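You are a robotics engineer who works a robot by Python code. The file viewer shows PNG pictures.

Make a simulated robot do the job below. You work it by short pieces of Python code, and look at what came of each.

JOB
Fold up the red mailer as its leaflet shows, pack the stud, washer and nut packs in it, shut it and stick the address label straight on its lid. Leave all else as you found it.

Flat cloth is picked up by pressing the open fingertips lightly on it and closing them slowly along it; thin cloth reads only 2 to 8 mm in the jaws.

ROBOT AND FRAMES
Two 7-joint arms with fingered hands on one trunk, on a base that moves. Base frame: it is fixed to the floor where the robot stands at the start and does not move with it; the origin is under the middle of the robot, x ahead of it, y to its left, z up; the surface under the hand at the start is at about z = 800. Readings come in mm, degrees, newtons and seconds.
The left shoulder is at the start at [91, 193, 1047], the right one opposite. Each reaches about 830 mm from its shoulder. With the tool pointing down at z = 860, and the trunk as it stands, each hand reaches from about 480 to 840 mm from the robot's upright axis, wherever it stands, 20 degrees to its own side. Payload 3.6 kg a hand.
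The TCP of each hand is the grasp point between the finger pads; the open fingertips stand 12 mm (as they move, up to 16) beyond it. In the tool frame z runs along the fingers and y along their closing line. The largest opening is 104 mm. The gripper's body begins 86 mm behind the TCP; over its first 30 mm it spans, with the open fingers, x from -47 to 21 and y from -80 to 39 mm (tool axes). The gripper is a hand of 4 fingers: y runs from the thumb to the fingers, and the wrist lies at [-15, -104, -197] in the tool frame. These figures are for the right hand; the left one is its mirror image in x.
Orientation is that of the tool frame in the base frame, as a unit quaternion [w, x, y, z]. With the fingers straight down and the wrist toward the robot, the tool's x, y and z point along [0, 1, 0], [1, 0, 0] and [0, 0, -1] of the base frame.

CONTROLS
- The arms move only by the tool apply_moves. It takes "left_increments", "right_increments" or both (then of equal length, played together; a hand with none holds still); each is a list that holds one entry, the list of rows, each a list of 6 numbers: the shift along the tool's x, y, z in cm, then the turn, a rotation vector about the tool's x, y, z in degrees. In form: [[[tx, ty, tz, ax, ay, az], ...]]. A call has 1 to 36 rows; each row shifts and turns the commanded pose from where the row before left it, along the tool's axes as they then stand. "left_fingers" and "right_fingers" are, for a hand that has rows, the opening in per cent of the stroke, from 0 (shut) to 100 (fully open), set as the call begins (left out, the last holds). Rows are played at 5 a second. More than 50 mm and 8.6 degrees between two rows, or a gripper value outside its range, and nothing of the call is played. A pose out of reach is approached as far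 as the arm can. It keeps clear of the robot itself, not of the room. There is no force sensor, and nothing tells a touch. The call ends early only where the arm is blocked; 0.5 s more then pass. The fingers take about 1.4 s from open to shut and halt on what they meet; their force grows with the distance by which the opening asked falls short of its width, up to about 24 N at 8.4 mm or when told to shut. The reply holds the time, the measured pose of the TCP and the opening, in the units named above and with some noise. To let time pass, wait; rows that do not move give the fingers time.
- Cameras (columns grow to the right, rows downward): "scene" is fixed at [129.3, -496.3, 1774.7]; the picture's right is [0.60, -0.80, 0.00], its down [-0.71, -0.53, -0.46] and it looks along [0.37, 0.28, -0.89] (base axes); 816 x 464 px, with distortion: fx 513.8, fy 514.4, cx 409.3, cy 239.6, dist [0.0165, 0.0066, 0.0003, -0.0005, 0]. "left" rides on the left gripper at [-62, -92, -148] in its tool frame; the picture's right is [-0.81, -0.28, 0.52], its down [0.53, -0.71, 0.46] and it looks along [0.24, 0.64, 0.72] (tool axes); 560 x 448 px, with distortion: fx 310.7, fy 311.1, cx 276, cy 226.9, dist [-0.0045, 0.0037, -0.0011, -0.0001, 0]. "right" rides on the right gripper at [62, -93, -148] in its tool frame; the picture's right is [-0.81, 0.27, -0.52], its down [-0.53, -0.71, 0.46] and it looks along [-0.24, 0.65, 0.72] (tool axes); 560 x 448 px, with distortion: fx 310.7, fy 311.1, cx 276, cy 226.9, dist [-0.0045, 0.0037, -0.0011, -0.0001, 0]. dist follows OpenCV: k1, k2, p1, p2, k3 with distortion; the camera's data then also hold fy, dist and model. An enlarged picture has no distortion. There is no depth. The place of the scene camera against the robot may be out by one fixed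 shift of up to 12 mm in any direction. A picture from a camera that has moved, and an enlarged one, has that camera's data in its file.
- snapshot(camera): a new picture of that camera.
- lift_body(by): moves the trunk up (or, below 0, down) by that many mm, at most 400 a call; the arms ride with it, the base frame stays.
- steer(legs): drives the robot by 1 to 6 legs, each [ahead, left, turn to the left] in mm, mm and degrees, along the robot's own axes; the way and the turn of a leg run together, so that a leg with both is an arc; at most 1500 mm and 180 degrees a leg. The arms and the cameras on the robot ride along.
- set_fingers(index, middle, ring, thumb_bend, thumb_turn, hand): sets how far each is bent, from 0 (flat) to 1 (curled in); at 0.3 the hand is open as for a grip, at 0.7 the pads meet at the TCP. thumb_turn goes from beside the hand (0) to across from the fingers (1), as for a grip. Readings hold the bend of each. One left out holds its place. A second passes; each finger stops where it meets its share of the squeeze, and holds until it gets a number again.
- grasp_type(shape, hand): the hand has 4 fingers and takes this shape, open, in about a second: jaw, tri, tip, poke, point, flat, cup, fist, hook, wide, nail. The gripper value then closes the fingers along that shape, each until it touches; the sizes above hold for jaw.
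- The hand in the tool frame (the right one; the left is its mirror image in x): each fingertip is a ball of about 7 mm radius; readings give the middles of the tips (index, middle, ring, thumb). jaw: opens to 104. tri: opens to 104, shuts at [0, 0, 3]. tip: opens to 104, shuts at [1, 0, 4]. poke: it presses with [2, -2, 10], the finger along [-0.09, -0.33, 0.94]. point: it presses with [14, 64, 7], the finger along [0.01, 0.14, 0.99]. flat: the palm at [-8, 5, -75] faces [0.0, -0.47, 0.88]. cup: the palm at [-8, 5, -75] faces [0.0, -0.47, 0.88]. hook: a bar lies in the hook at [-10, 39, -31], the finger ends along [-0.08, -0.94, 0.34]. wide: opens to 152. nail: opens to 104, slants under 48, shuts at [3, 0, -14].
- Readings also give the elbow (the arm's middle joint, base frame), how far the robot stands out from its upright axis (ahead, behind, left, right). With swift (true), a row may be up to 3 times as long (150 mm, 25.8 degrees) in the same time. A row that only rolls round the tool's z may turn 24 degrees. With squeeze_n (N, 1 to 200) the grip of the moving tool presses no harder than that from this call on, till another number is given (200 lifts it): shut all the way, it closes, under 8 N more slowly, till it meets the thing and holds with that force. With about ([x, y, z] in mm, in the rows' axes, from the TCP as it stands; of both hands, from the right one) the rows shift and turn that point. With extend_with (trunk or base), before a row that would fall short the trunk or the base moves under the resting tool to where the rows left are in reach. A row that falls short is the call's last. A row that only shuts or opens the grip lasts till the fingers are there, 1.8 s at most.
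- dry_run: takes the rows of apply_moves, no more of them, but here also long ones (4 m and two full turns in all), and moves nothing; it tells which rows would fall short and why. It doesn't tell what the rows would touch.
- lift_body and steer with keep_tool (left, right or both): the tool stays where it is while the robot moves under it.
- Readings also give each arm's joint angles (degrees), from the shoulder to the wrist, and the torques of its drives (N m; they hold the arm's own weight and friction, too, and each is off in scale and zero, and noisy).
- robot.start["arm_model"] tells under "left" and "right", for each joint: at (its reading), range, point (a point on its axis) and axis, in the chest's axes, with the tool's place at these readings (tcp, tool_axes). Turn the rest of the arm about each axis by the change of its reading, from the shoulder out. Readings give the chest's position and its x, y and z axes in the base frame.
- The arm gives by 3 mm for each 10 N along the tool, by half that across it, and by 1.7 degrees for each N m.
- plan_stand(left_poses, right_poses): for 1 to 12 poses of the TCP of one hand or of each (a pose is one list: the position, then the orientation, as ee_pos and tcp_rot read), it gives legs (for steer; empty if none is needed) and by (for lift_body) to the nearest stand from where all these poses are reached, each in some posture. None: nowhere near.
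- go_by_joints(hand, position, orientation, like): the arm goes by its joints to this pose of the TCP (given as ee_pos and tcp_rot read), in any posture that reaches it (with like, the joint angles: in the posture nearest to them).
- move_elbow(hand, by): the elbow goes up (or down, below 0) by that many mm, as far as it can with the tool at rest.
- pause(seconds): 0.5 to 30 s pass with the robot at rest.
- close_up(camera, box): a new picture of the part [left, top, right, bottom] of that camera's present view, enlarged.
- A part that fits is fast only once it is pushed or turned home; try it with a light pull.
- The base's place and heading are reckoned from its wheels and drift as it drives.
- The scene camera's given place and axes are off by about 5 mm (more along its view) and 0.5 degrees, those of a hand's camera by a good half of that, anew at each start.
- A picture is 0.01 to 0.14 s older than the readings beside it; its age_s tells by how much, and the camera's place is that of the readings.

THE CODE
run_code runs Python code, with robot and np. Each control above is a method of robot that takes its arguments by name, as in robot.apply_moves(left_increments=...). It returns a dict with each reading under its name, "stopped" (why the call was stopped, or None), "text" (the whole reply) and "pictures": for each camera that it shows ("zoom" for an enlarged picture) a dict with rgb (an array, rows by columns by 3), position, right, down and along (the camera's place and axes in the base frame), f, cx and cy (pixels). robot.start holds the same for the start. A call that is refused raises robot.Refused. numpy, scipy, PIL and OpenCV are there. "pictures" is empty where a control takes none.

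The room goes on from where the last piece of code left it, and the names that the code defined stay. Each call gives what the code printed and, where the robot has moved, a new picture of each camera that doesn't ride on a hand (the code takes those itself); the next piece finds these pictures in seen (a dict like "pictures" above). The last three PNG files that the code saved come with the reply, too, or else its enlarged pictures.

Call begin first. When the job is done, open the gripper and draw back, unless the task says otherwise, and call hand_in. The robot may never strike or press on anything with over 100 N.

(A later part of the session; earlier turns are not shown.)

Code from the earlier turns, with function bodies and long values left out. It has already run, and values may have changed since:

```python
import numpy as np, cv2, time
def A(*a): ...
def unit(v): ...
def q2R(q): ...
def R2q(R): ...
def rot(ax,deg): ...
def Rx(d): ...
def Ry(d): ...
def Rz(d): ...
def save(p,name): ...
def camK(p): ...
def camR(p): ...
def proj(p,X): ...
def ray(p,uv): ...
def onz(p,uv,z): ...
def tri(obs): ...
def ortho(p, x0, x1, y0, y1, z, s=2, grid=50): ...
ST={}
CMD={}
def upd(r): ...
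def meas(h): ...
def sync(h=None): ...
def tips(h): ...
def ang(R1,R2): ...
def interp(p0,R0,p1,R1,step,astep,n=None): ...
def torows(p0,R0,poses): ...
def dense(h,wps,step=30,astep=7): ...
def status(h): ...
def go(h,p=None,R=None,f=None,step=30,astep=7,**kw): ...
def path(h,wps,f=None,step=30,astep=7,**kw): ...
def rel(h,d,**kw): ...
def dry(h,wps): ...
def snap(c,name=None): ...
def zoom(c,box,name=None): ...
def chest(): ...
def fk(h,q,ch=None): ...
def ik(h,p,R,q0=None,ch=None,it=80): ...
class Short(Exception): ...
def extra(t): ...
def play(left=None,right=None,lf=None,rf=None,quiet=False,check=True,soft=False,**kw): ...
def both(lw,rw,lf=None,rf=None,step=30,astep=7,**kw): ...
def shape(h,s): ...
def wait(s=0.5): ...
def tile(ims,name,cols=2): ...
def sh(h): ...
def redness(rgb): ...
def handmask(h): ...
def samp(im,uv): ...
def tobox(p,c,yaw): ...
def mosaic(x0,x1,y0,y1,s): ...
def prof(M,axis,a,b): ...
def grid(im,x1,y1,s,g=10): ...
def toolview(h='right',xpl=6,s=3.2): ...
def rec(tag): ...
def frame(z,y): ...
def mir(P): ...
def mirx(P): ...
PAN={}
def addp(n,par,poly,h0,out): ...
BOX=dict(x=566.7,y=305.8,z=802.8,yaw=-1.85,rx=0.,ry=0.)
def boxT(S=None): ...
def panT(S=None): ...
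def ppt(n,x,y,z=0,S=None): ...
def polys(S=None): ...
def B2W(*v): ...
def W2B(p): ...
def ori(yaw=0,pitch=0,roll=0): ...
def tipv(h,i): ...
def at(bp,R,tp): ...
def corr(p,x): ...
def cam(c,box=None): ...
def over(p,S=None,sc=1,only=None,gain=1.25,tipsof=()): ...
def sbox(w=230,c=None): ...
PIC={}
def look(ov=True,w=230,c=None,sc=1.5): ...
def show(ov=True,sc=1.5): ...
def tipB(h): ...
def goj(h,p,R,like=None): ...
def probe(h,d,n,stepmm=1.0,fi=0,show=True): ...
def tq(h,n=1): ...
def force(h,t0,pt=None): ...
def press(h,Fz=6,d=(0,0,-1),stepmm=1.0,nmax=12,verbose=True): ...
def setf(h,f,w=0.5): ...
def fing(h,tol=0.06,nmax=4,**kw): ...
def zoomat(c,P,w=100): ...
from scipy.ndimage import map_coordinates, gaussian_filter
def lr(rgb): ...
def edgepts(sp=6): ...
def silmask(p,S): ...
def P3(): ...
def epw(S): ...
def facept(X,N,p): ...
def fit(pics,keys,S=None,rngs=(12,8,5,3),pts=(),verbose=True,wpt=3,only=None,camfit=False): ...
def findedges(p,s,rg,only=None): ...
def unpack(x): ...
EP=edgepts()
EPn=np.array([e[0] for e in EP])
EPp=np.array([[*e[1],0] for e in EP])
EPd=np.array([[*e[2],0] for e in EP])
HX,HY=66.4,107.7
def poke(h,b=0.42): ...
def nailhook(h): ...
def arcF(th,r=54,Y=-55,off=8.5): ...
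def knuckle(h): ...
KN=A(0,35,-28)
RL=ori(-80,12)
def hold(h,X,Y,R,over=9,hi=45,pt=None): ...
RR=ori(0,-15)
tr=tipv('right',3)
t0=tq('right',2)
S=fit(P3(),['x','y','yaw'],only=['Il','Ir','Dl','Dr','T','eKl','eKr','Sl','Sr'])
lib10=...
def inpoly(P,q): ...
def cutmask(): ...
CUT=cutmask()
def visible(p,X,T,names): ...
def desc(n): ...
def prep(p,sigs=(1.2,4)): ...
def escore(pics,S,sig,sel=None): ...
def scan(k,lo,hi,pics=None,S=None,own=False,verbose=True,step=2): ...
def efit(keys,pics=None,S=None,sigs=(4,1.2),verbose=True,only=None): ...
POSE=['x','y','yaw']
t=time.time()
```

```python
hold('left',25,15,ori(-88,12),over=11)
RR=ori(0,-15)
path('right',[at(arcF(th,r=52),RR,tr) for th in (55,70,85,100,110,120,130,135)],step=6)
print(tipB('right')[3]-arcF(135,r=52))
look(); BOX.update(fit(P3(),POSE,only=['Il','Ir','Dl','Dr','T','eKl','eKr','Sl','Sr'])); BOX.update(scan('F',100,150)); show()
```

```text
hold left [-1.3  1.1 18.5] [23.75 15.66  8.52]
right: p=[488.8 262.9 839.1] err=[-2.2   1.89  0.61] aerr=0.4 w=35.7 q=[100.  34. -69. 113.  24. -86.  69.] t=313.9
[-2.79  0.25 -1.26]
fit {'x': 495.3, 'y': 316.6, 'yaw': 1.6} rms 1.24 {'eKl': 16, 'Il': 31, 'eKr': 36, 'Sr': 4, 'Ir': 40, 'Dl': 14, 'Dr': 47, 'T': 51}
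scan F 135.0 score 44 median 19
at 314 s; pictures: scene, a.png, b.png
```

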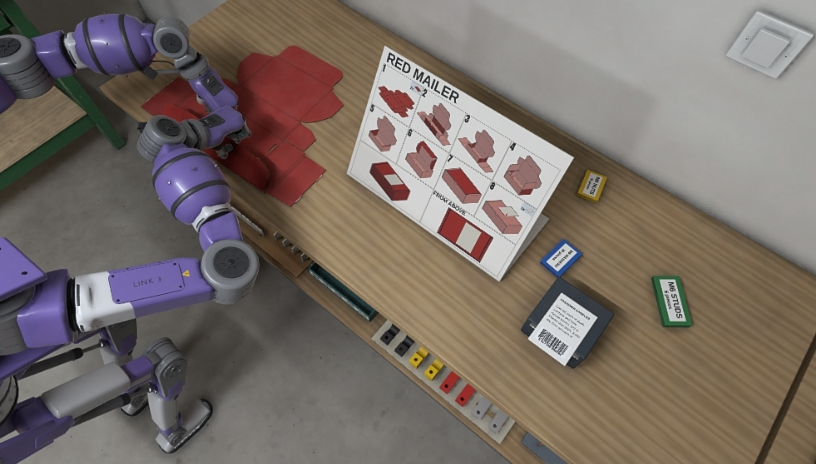

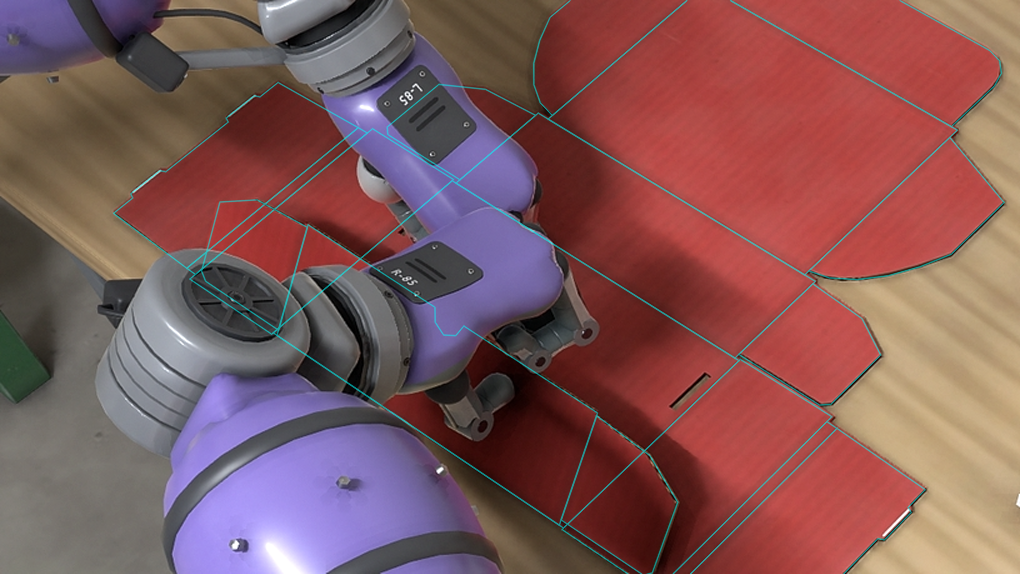

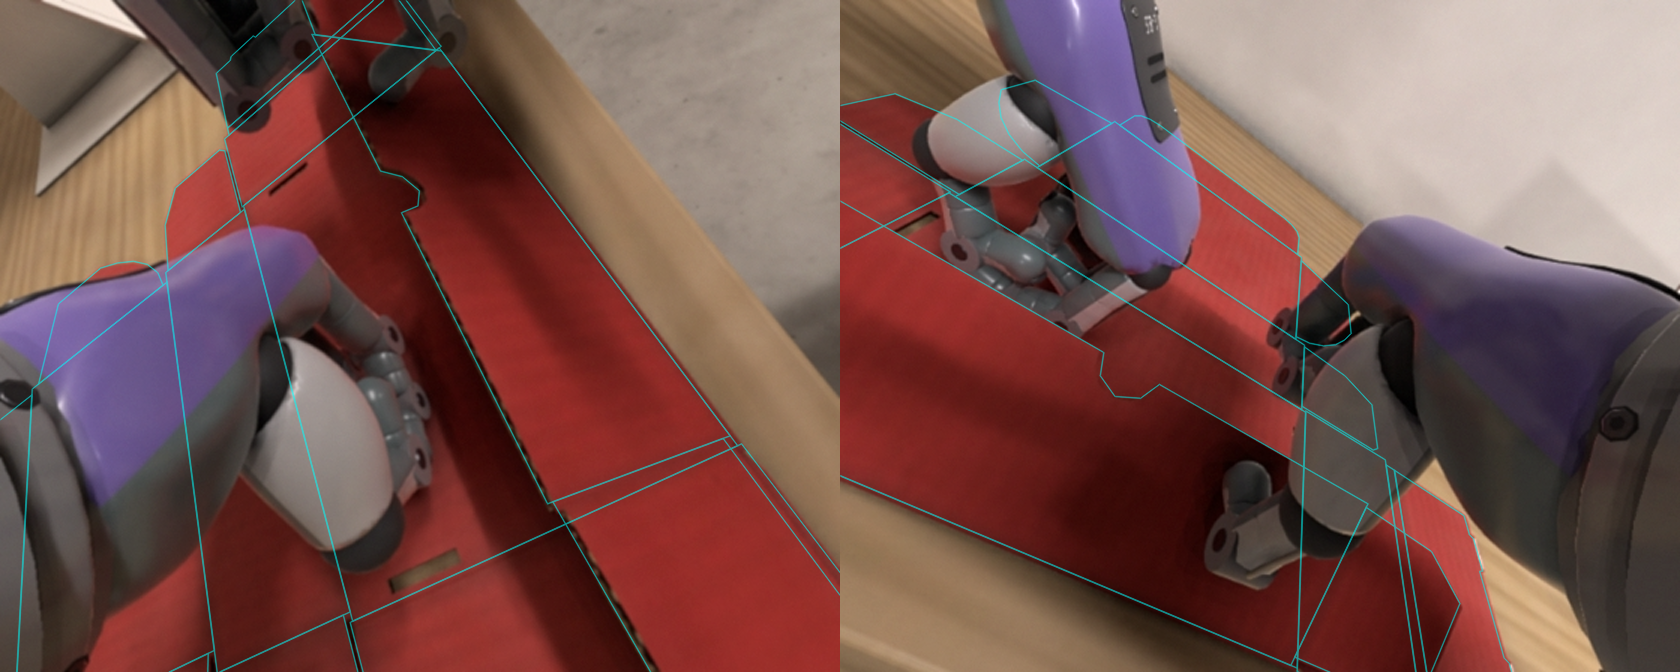

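```python
path('right',[at(arcF(th,r=52),RR,tr) for th in (120,105,90,80)]+[at([-130,-55,70],RR,tr)],step=6)
look(); BOX.update(scan('F',60,120))
wait(10); look(); BOX.update(scan('F',60,120))
wait(30); look(); BOX.update(scan('F',60,120)); show()
```

```text
right: p=[398.3 256.7 864.9] err=[-0.45  0.16 -0.81] aerr=0.4 w=34.9 q=[  99.   37.  -67.  134.   25. -102.   76.] t=318.4
scan F 91.5 score 68 median 25
scan F 91.0 score 69 median 25
scan F 91.0 score 69 median 25
at 358 s; pictures: scene, a.png, b.png
```

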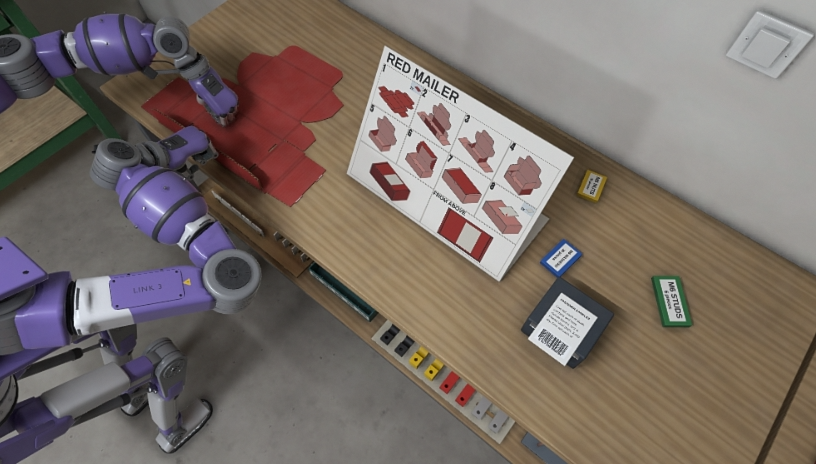

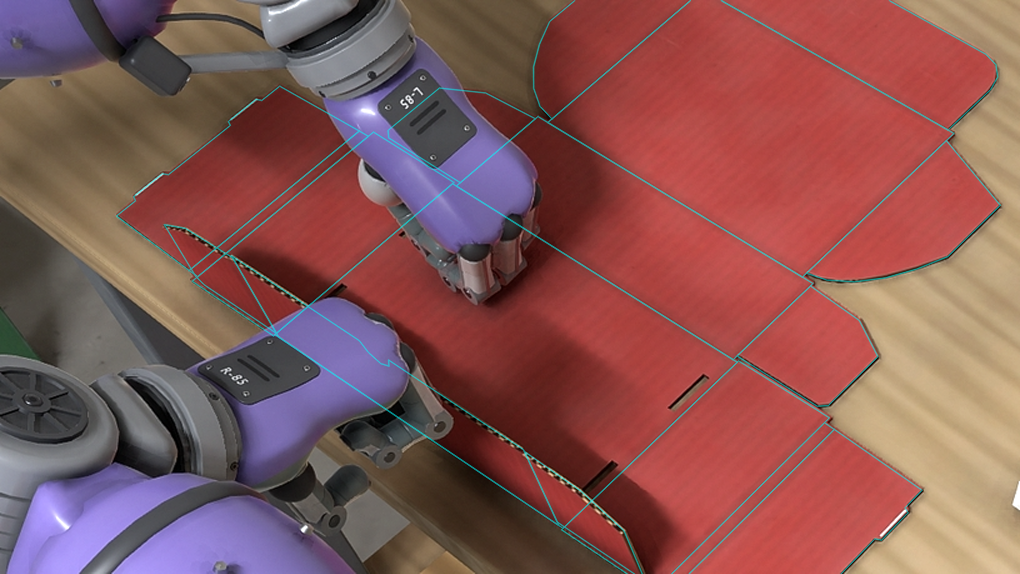

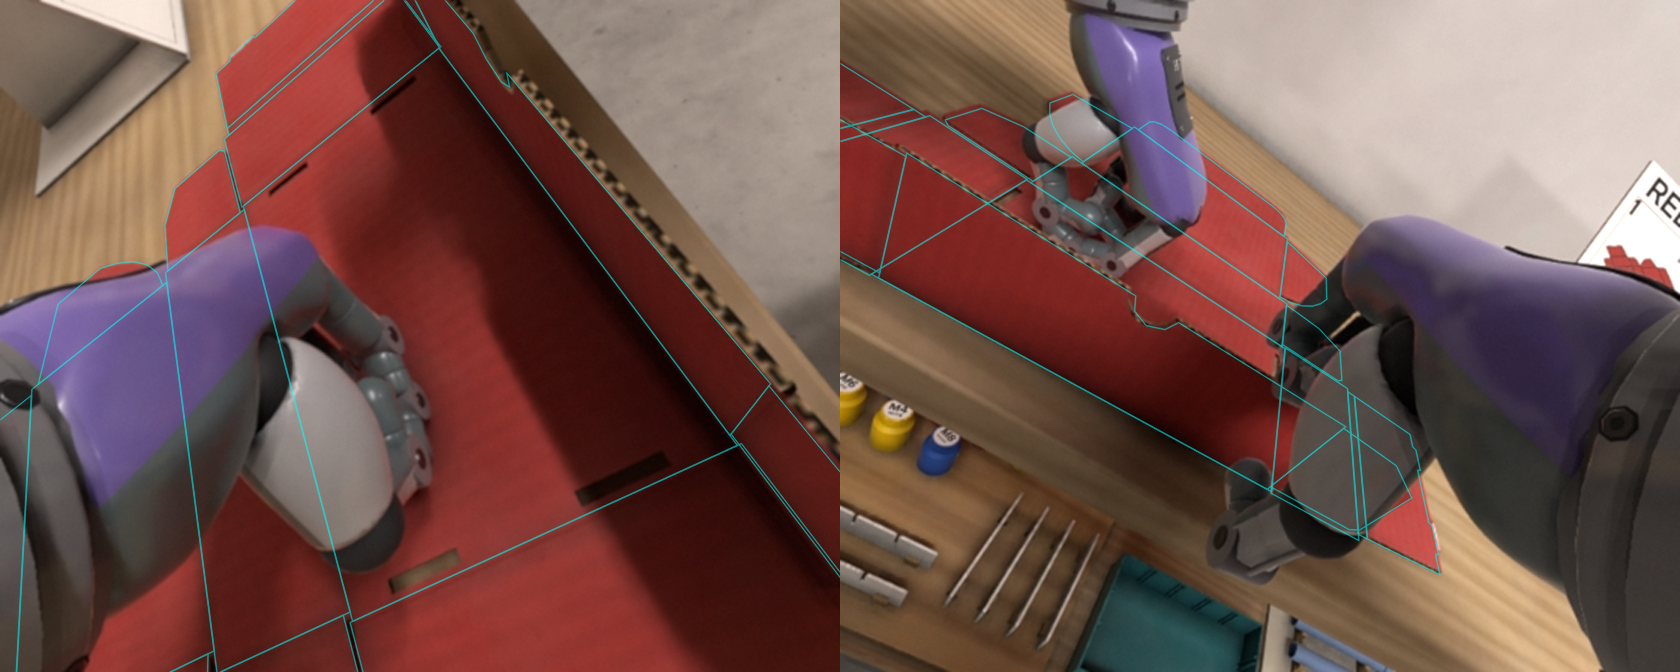

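```python
lib11=r'''
def fchain(m,tip,L):
    d=A(tip[1]-m[1],tip[2]-m[2]); D=np.linalg.norm(d); best=None
    for a in np.radians(np.arange(0,112,2)):
        v=L[0]*A(1,0)+L[1]*A(np.cos(a),np.sin(a))+L[2]*A(np.cos(1.7*a),np.sin(1.7*a))
        e=abs(np.linalg.norm(v)-D)
        if best is None or e<best[0]: best=(e,a,v)
    _,a,v=best; b=np.arctan2(d[1],d[0])-np.arctan2(v[1],v[0])
    p1=A(m[1:])+L[0]*A(np.cos(b),np.sin(b)); p2=p1+L[1]*A(np.cos(b+a),np.sin(b+a))
    return [A(m),A(m[0]*.5+tip[0]*.5,*p1),A(m[0]*.2+tip[0]*.8,*p2),A(tip)]
def handmodel(h,ft=None):
    ft=A(ST[h+'_fingertips'] if ft is None else ft).copy()
    if h=='left': ft[:,0]*=-1
    C=[]
    for nm,m,t,L in zip(('index','middle','ring'),((6,33,-78),(-13,33,-80),(-32,30,-77)),ft[:3],((46,26,15),(51,29,16),(47,27,15))):
        c=fchain(m,t,L); C+=[(nm+'1',c[0],c[1],9),(nm+'2',c[1],c[2],8),(nm+'3',c[2],c[3],7)]
    t=ft[3]; b=A(4,-26,-92)
    if t[0]>30: mcp=A(28,5,-66); ip=A(37,35,-54)
    else:
        mcp=A(4+0.5*t[0],-40 if (t[1]<-15 or t[2]<-8) else -40+17*min(1,(t[1]+15)/14+0.3),-50)
        d=t-mcp; D=min(np.linalg.norm(d),52.9); u=unit(d); a=(33**2-20**2+D*D)/(2*D); n=unit(np.cross(u,[1,0,0]))
        n=n if n[1]<0 or (abs(n[1])<0.3 and n[2]>0) else -n
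        ip=mcp+u*a+n*np.sqrt(max(33**2-a*a,0))
    C+=[('thumb0',b,mcp*0.8+b*0.2,16),('thumb1',mcp,ip,9.5),('thumb2',ip,t,7.5)]
    for x in (4,-12,-30): C.append(('palm',A(x,28,-84),A(x*0.6-4,-42,-116),16))
    C+=[('flange',A(-12,-55,-135),A(-14,-75,-160),36),('wrist',A(-15,-104,-197),A(-15,-100,-192),60),('cam',A(64,-99,-155),A(66,-104,-161),21),('cam',A(20,-65,-140),A(64,-99,-155),9)]
    P=[];Rr=[];N=[]
    for nm,a,b,r in C:
        for s in np.linspace(0,1,max(2,int(np.linalg.norm(b-a)/5)+1)): P.append(a+(b-a)*s); Rr.append(r); N.append(nm)
    P=np.array(P)
    if h=='left': P[:,0]*=-1
    return P,np.array(Rr),np.array(N)
def pdist(P,q):
    a=P; b=np.roll(P,-1,0); ab=b-a
    t=np.clip(((q[:,None,:2]-a)*ab).sum(-1)/(ab*ab).sum(-1),0,1)
    d=np.linalg.norm(q[:,None,:2]-(a+ab*t[...,None]),axis=-1).min(1); d[inpoly(P,q[:,:2])]=0
    return np.hypot(d,q[:,2])-1.4
LEAF=np.array([A(582,25,800)*(1-u)*(1-v)+A(572,-392,800)*u*(1-v)+A(730,17,1066)*(1-u)*v+A(721,-400,1066)*u*v for u in np.linspace(0,1,22) for v in np.linspace(0,1,16)]+[A(582+t*180,22,800+s*266*t/0.82*(t<0.82)) for t in np.linspace(0,1,10) for s in np.linspace(0,1,10)])
def clear(h,pose,S=None,ft=None,thr=8,other=None,oft=None,hm=None,skip=()):
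    P,r,N=hm or handmodel(h,ft); X=pose[0]+P@pose[1].T; out={}
    def add(nm,d):
        for part in set(N[d<thr]):
            if (nm,str(part)) in skip or nm in skip: continue
            out[nm+':'+str(part)]=round(float(d[N==part].min()),1)
    for n,(t,R) in panT(S).items(): add(n,pdist(PAN[n]['poly'],(X-t)@R)-r)
    dx=np.maximum(388+0.03*X[:,1]-X[:,0],0); dz=np.maximum(np.maximum(X[:,2]-800.5,0),760-X[:,2]); add('table',np.hypot(dx,dz)-r-np.where((dx==0)&(X[:,2]<800.5),800.5-X[:,2],0))
    add('wall',1000-X[:,0]-r)
    add('leaf',np.linalg.norm(X[:,None]-LEAF[None],axis=-1).min(1)-r-15)
    if other is not None:
        o='left' if h=='right' else 'right'; P2,r2,N2=handmodel(o,oft); X2=other[0]+P2@other[1].T
        add('other',(np.linalg.norm(X[:,None]-X2[None],axis=-1)-r2[None]).min(1)-r-8)
    return out
def wS(**k): s=dict(BOX); s.update(k); return s
def drawhand(p,h,im,sc=1):
    P,r,N=handmodel(h); a,R=meas(h); X=a+P@R.T
    for x,rr in zip(X,r):
        uv=proj(p,x)*sc
        if not np.isnan(uv).any(): cv2.circle(im,(int(uv[0]),int(uv[1])),int(rr*sc*p['f']/np.linalg.norm(x-p['position'])),(0,255,0),1)
    return im
'''
open('lib11.py','w').write(lib11); exec(lib11)
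im=over(PIC['s'],sc=1.25); drawhand(PIC['s'],'left',im,1.25); drawhand(PIC['s'],'right',im,1.25); save(im,'a.png')
print(clear('left',meas('left'),thr=30,other=meas('right'))); print(clear('right',meas('right'),thr=30))
```

```text
{'B:middle1': 5.3, 'B:index2': -0.7, 'B:middle3': 23.0, 'B:thumb2': 9.2, 'B:thumb1': 7.2, 'B:middle2': 6.3, 'B:index3': 0.3, 'B:ring2': 10.9, 'B:ring1': 9.9, 'B:index1': 7.3, 'K:ring1': 14.2, 'K:middle1': 24.2, 'K:ring2': 15.2, 'K:middle2': 25.2, 'table:middle1': 8.8, 'table:index2': 2.8, 'table:middle3': 26.5, 'table:thumb2': 12.7, 'table:thumb1': 10.7, 'table:middle2': 9.8, 'table:index3': 3.8, 'table:ring2': 14.4, 'table:ring1': 13.4, 'table:index1': 10.8}
{'F:middle1': 29.6}
at 358 s; pictures: a.png
```

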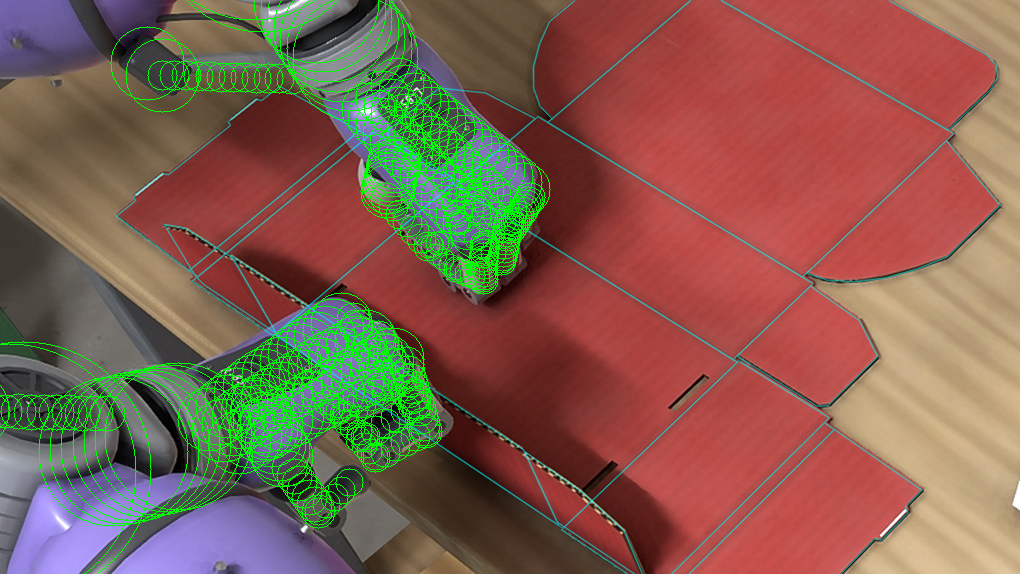

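```python
rel('right',[-10,0,50]); shape('right','jaw'); wait(1.5); setf('right',45); print(ST['right_fingertips'])
RL=ori(-90,12); PL=at([90,45,8.7],RL,KN)
dry('left',[(CMD['left'][0]+A(0,0,50),CMD['left'][1]),PL])
def tilted(a,S=None):
    # state with the base lifted by a about the back crease, back wall flat
    S=dict(S or BOX); h=B2W(HX,0,0); S['ry']=a; S['K']=a
    c=h-Rz(S['yaw'])@Ry(a)@A(HX,0,0); S['x'],S['y'],S['z']=c; return S
def gripF(S,pitch,Y=-35,r=48): return (ppt('F',-HX-r,Y,0,S)-ori(0,pitch)@A(0,0,3),ori(0,pitch))
W=[]
for a,pt in ((0,-8),(15,3),(30,16),(45,28)):
    S=tilted(a); g=gripF(S,pt); W.append(g)
    print(a,g[0],clear('right',g,S,ft=[[6,7,4],[-11,7,4],[-27,8,0],[0,-8,3]],other=PL,thr=15),clear('left',PL,S,thr=12,skip=['table','K']))
dry('right',W);
```

```text
right: p=[388.2 256.6 915.2] err=[-0.55  0.06 -0.51] aerr=0.5 w=34.9 q=[ 104.   35.  -62.  136.   33. -108.   75.] t=359.1
[[5.9, 30.5, 4.5], [-10.5, 30.5, 3.6], [-26.6, 30.8, 0.1], [0.1, -31.1, 2.4]]
left hand would fall short: row 2 (row 2: the arm is stretched; short by 20.0 mm and 0.0 degrees; the last pose is in reach with the trunk moved by -100.0 mm; with extend_with the robot looks for a place from which the rows are in reach)
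left fingertips at the last pose, as now bent (base frame): [[578.0, 417.0, 814.0], [592.0, 401.0, 849.0], [607.0, 403.0, 856.0], [577.0, 402.0, 833.0]]
0 [430.28 279.84 853.52] {'F:index3': -1.3, 'F:index2': 3.2, 'F:middle3': -1.3, 'F:thumb2': -1.0, 'F:thumb1': 9.5, 'F:ring2': 9.9, 'F:middle2': 9.7, 'F:ring3': -1.0} {'B:index2': 11.7, 'eKl:thumb2': 10.1, 'eKl:thumb1': 8.1, 'eKl:index3': 5.1}
15 [447.76 280.32 886.08] {'F:index3': -1.4, 'F:index2': 2.2, 'F:middle3': -1.4, 'F:thumb2': -1.1, 'F:thumb1': 10.6, 'F:ring2': 8.9, 'F:middle2': 8.9, 'F:ring3': -1.3} {'B:index2': 11.7, 'eKl:thumb2': 10.1, 'eKl:thumb1': 8.1, 'eKl:index3': 5.1}
30 [473.17 281.02 913.01] {'F:index3': -1.4, 'F:index2': 1.7, 'F:middle3': -1.4, 'F:thumb2': -1.2, 'F:thumb1': 11.2, 'F:ring2': 8.3, 'F:middle2': 8.5, 'F:ring3': -1.4} {'B:index2': 11.7, 'eKl:thumb2': 10.1, 'eKl:thumb1': 8.1, 'eKl:index3': 5.1}
45 [504.65 281.88 932.5 ] {'F:index3': -1.4, 'F:index2': 0.9, 'F:middle3': -1.4, 'F:thumb2': -1.3, 'F:thumb1': 12.0, 'F:ring2': 7.5, 'F:middle2': 7.8, 'F:ring3': -1.7} {'B:index2': 11.7, 'eFl:cam': 5.6, 'eKl:thumb2': 10.1, 'eKl:thumb1': 8.1, 'eKl:index3': 5.2}
every row is in reach
right fingertips at the last pose, as now bent (base frame): [[529.0, 289.0, 914.0], [529.0, 272.0, 914.0], [532.0, 256.0, 917.0], [476.0, 282.0, 944.0]]
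at 364 s; pictures: scene
```

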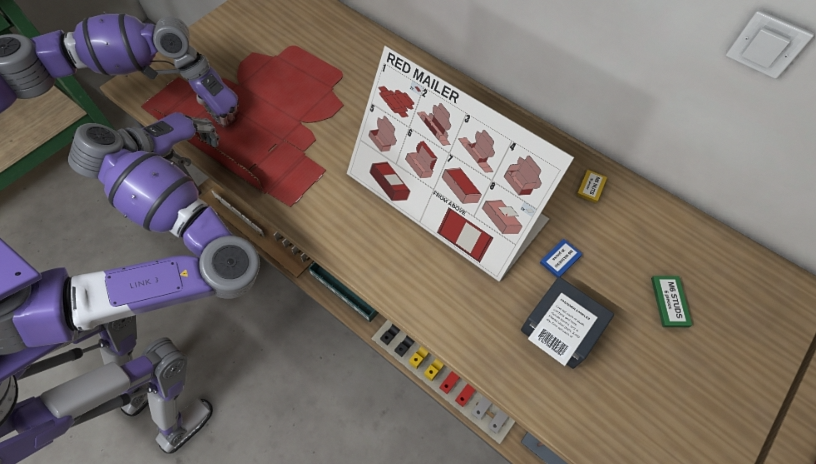

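```python
rel('left',[0,0,70]); rel('right',[0,-20,10],quiet=True)
r=upd(robot.steer(legs=[[55,0,0]])); sync(); print(extra(r['text']),ST['robot x, y, heading'])
look(); BOX.update(fit([PIC['l'],PIC['r']],POSE,only=['Il','Ir','Dl','Dr','T','eKl','eKr','Sl','Sr'])); fit([PIC['s']],POSE,only=['Il','Ir','Dl','Dr','T','eKl','eKr','Sl','Sr'])
BOX['F']=90
hold('left',96,35,ori(-95,12),over=9,hi=80)
g=gripF(BOX,-8); path('right',[(g[0]+A(0,0,50),g[1]),g])
go('right',None,None,f=0,squeeze_n=12); wait(1); print(ST['right_grip_width'],tipB('right'))
look()
```

```text
left: p=[517.3 375.  851.9] err=[-0.2   1.95  1.71] aerr=0.2 w=9.0 q=[124.  18. -85.  57. 106. -78. -51.] t=365.5
[] [-56.6, 322.6, 0.1]
fit {'x': 494.5, 'y': 316.1, 'yaw': 1.6} rms 1.07 {'eKl': 21, 'eKr': 25, 'Sr': 15, 'Ir': 52, 'Dl': 26, 'T': 32, 'Dr': 11}
fit {'x': 495.3, 'y': 316.3, 'yaw': 1.6} rms 0.71 {'eKl': 7, 'Sl': 2, 'Il': 30, 'eKr': 18, 'Sr': 7, 'Ir': 20, 'Dr': 31, 'T': 22}
hold left [-1.8  1.2 18.9] [95.34 33.48  8.57]
right: p=[426.2 280.3 855.1] err=[-2.43  1.08  1.57] aerr=0.3 w=46.2 q=[ 108.   35.  -76.  133.   36. -102.   84.] t=371.4
right: p=[426.  280.4 855.3] err=[-2.63  1.18  1.77] aerr=0.3 w=0.7 q=[ 108.   35.  -76.  133.   36. -102.   84.] t=373.9
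0.8 [[-64.92 -27.55  49.4 ]
 [-64.14 -44.54  50.44]
 [-64.42 -60.04  53.14]
 [-77.55 -33.66  48.77]]
at 375 s; pictures: scene, a.png, b.png
```

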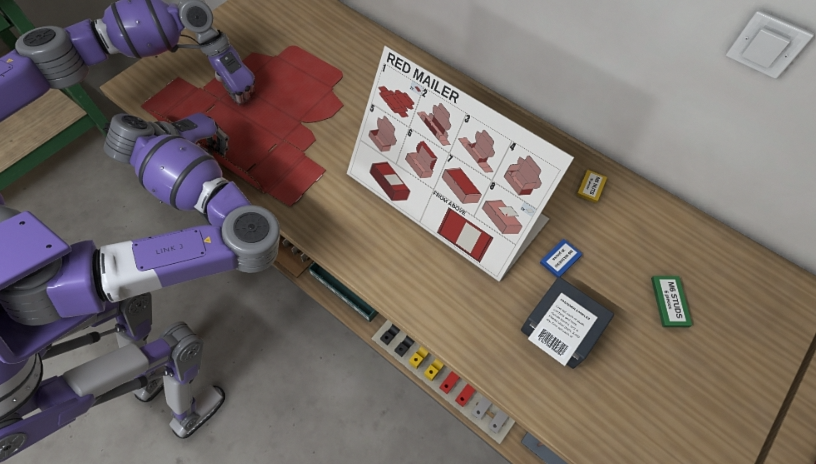

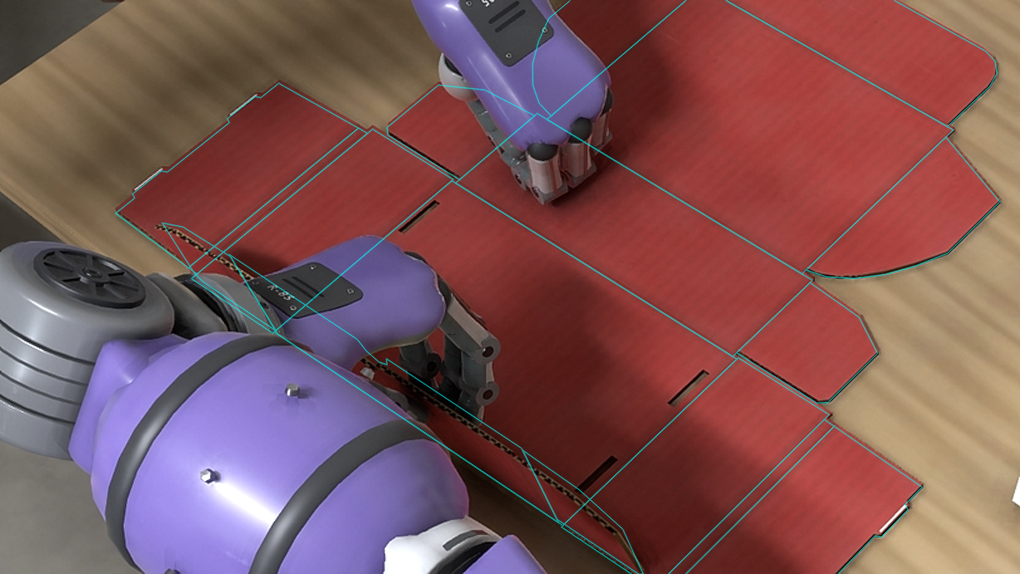

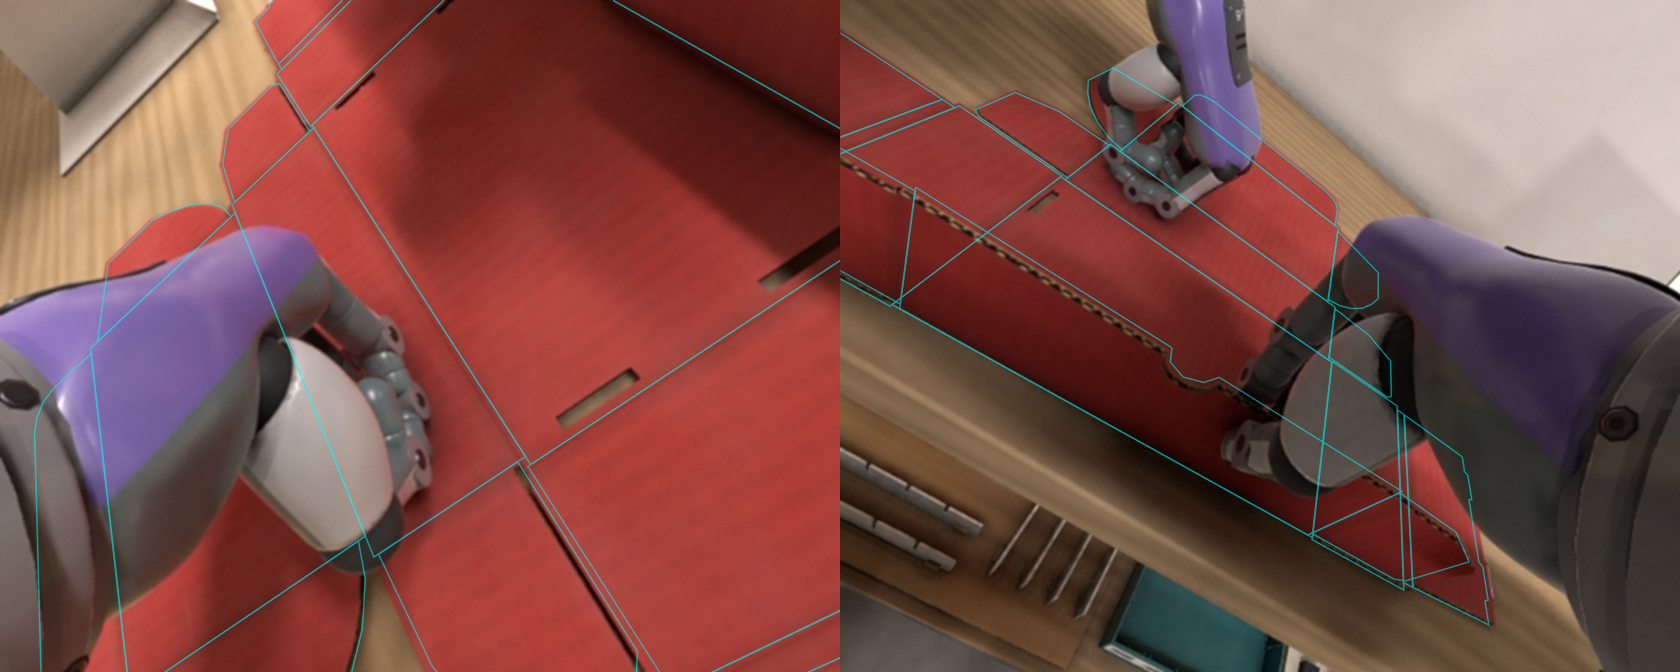

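```python
B0=dict(BOX)
for a in (45,50,55,60):
    S=tilted(a,B0); g=gripF(S,-8+0.8*a); print(a,clear('left',meas('left'),S,thr=25,skip=['table','K','L','eKl','Dl','B']),clear('right',g,S,other=meas('left'),thr=25,skip=['F']))
W=[gripF(tilted(a,B0),-8+0.8*a) for a in range(5,51,5)]
path('right',W[:6],step=8); S=tilted(30,B0); look(ov=False); 
tile([over(PIC['s'],S),over(PIC['l'],S)],'c.png'); print(tipB('right'))
```

```text
45 {'eFl:cam': 12.0} {}
50 {'F:cam': 22.1, 'eFl:cam': 0.9} {}
55 {'F:cam': 19.1, 'eFl:cam': -6.1} {}
60 {'F:wrist': 22.7, 'F:flange': 21.2, 'F:cam': 11.1, 'eFl:wrist': 21.4, 'eFl:flange': 22.5, 'eFl:cam': -4.2} {}
right: p=[469.2 281.  913.8] err=[-2.43  0.55  0.36] aerr=0.5 w=0.2 q=[ 120.   28.  -69.  103.   70. -102.   67.] t=377.7
[[-23.67 -28.14 106.3 ]
 [-22.42 -45.13 106.84]
 [-21.17 -62.54 109.89]
 [-35.39 -34.35 110.93]]
at 378 s; pictures: scene, a.png, b.png, c.png
```

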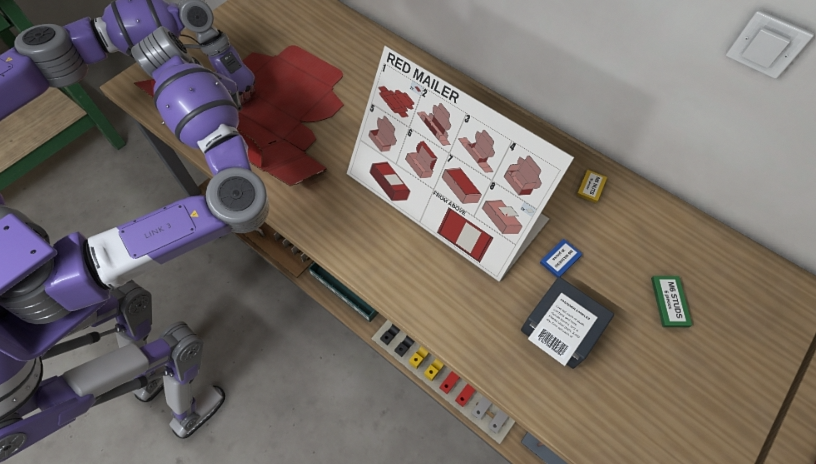

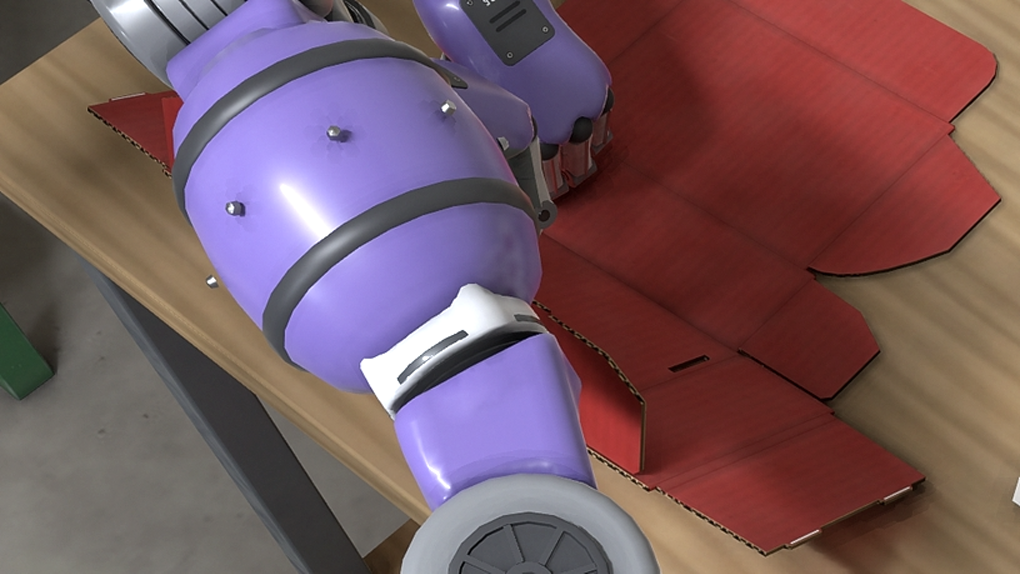

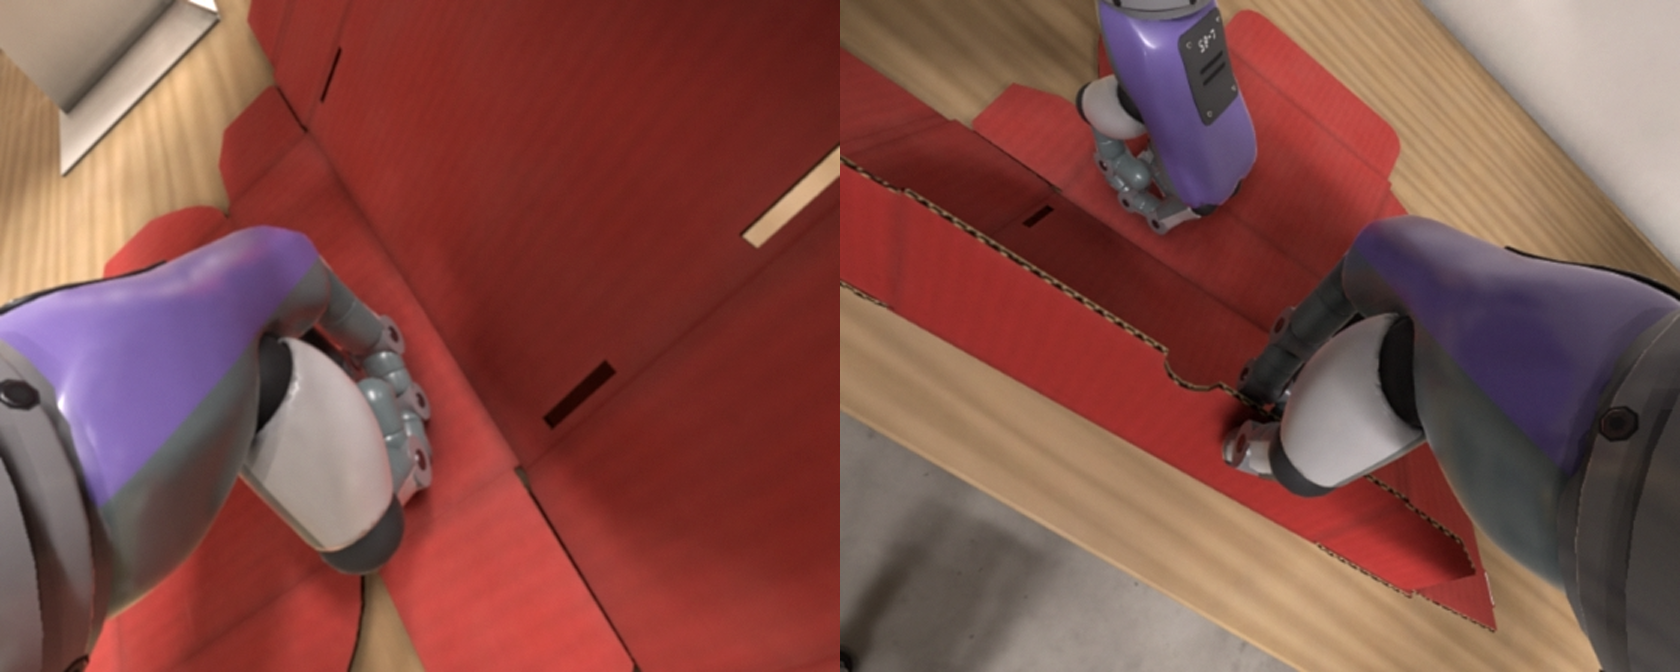

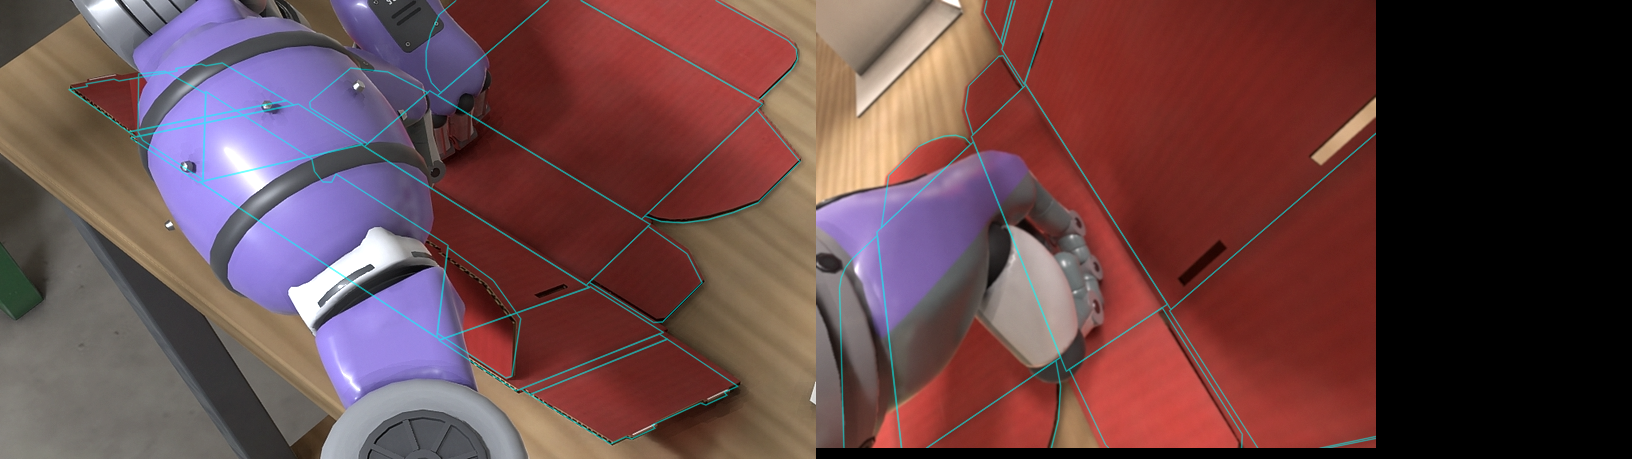

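```python
Wa=lambda al:[gripF(tilted(a,B0),-8+0.8*a) for a in al]
path('right',Wa([35,40,45,48]),step=8)
path('right',Wa([42,36,30,24,20]),step=8)
path('left',[(CMD['left'][0]+A(0,10,60),None),(CMD['left'][0]+A(0,110,150),None)])
path('right',Wa([15,10,5,0]),step=8)
go('right',None,None,f=40,squeeze_n=200); wait(0.5); rel('right',[0,0,45])
go('right',CMD['right'][0]+A(40,-170,30),ori(25,0))
BOX.update(B0); BOX['K']=18
look(w=260,c=B2W(60,0,30)); BOX.update(fit(P3(),POSE,only=['Il','Ir','Sl','Sr'])); BOX.update(scan('K',0,40)); BOX.update(scan('F',70,110)); show()
```

```text
right: p=[508.8 281.7 938.1] err=[-1.32  0.15  2.1 ] aerr=0.2 w=0.2 q=[ 127.   19.  -71.   74.   81. -105.   52.] t=379.6
right: p=[451.3 281.3 898. ] err=[-2.57  1.36  1.93] aerr=0.2 w=0.0 q=[122.  33. -74. 115.  64. -97.  76.] t=382.0
left: p=[591.2 502.8 932.4] err=[-0.57 -1.03  0.21] aerr=0.3 w=8.5 q=[131.  23. -79.  39. 108. -96. -74.] t=384.0
right: p=[426.8 279.1 854.8] err=[-1.83 -0.12  1.27] aerr=0.3 w=0.0 q=[116.  36. -82. 134.  40. -98.  89.] t=386.7
right: p=[427.  278.8 855.2] err=[-1.63 -0.42  1.67] aerr=0.3 w=39.9 q=[116.  36. -82. 134.  41. -98.  89.] t=388.2
right: p=[427.6 279.2 900.4] err=[-1.03 -0.02  1.87] aerr=0.3 w=40.5 q=[ 121.   36.  -78.  133.   48. -101.   87.] t=389.6
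right: p=[468.6 108.6 929.1] err=[-0.03 -0.62  0.57] aerr=0.5 w=40.5 q=[121.  68. -68. 117.  82. -71.  24.] t=391.2
fit {'x': 513.2, 'y': 313.7, 'yaw': -3.9} rms 1.55 {'Sl': 11, 'Il': 14, 'Ir': 15, 'Sr': 11}
scan K -2.0 score 56 median 5
scan F 73.5 score 49 median 25
at 391 s; pictures: scene, a.png, b.png
```

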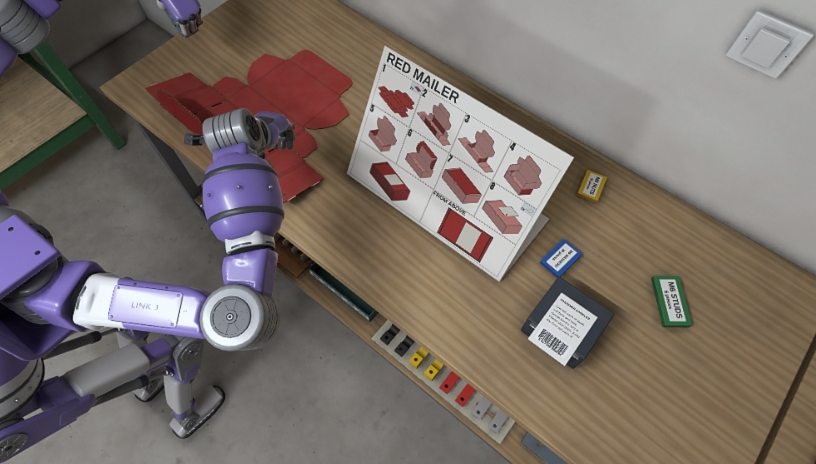

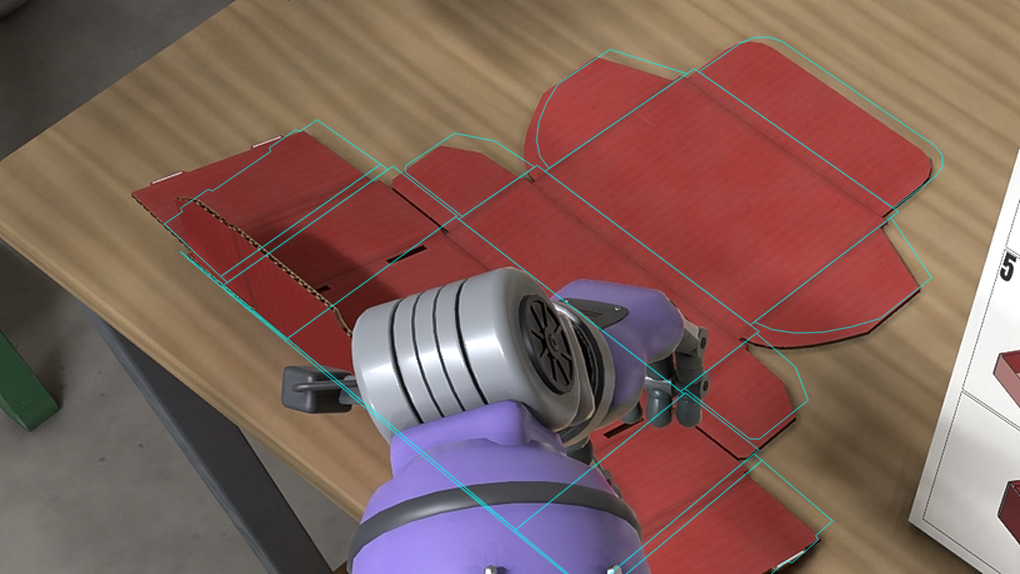

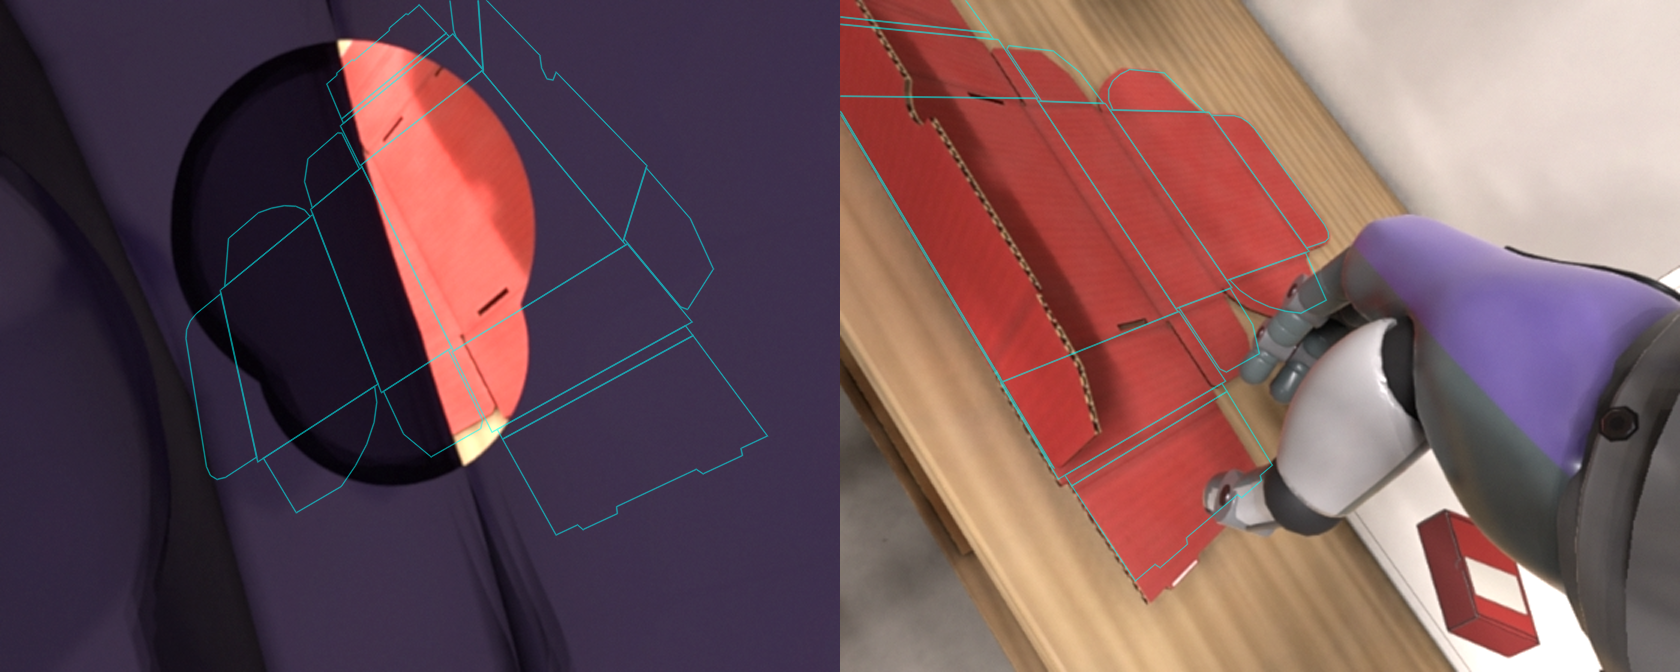

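```python
go('left',[520,520,950],ori(-40,5))
look(w=260,c=B2W(60,0,30))
BOX.update(B0); BOX.update(x=498,y=308,yaw=-4)
BOX.update(fit(P3(),POSE,only=['Dl','Dr','T','eKl','eKr'],rngs=(15,12,8,5,3))); B0=dict(BOX)
sc=[(escore(P3(),tilted(a,B0),1.2),a) for a in np.arange(10,30,0.5)]; a=max(sc)[1]; print(a)
BOX.update(tilted(a,B0)); BOX.update(scan('F',70,110)); show()
```

```text
left: p=[518.8 519.6 949.8] err=[-1.2 -0.4 -0.2] aerr=0.4 w=8.5 q=[132.  54. -79.  95.  96. -74.  -2.] t=393.2
fit {'x': 497.6, 'y': 310.4, 'yaw': -4.0} rms 0.81 {'eKl': 54, 'eKr': 45, 'Dl': 70, 'Dr': 69, 'T': 133}
15.5
scan F 89.5 score 84 median 31
at 393 s; pictures: scene, a.png, b.png
```

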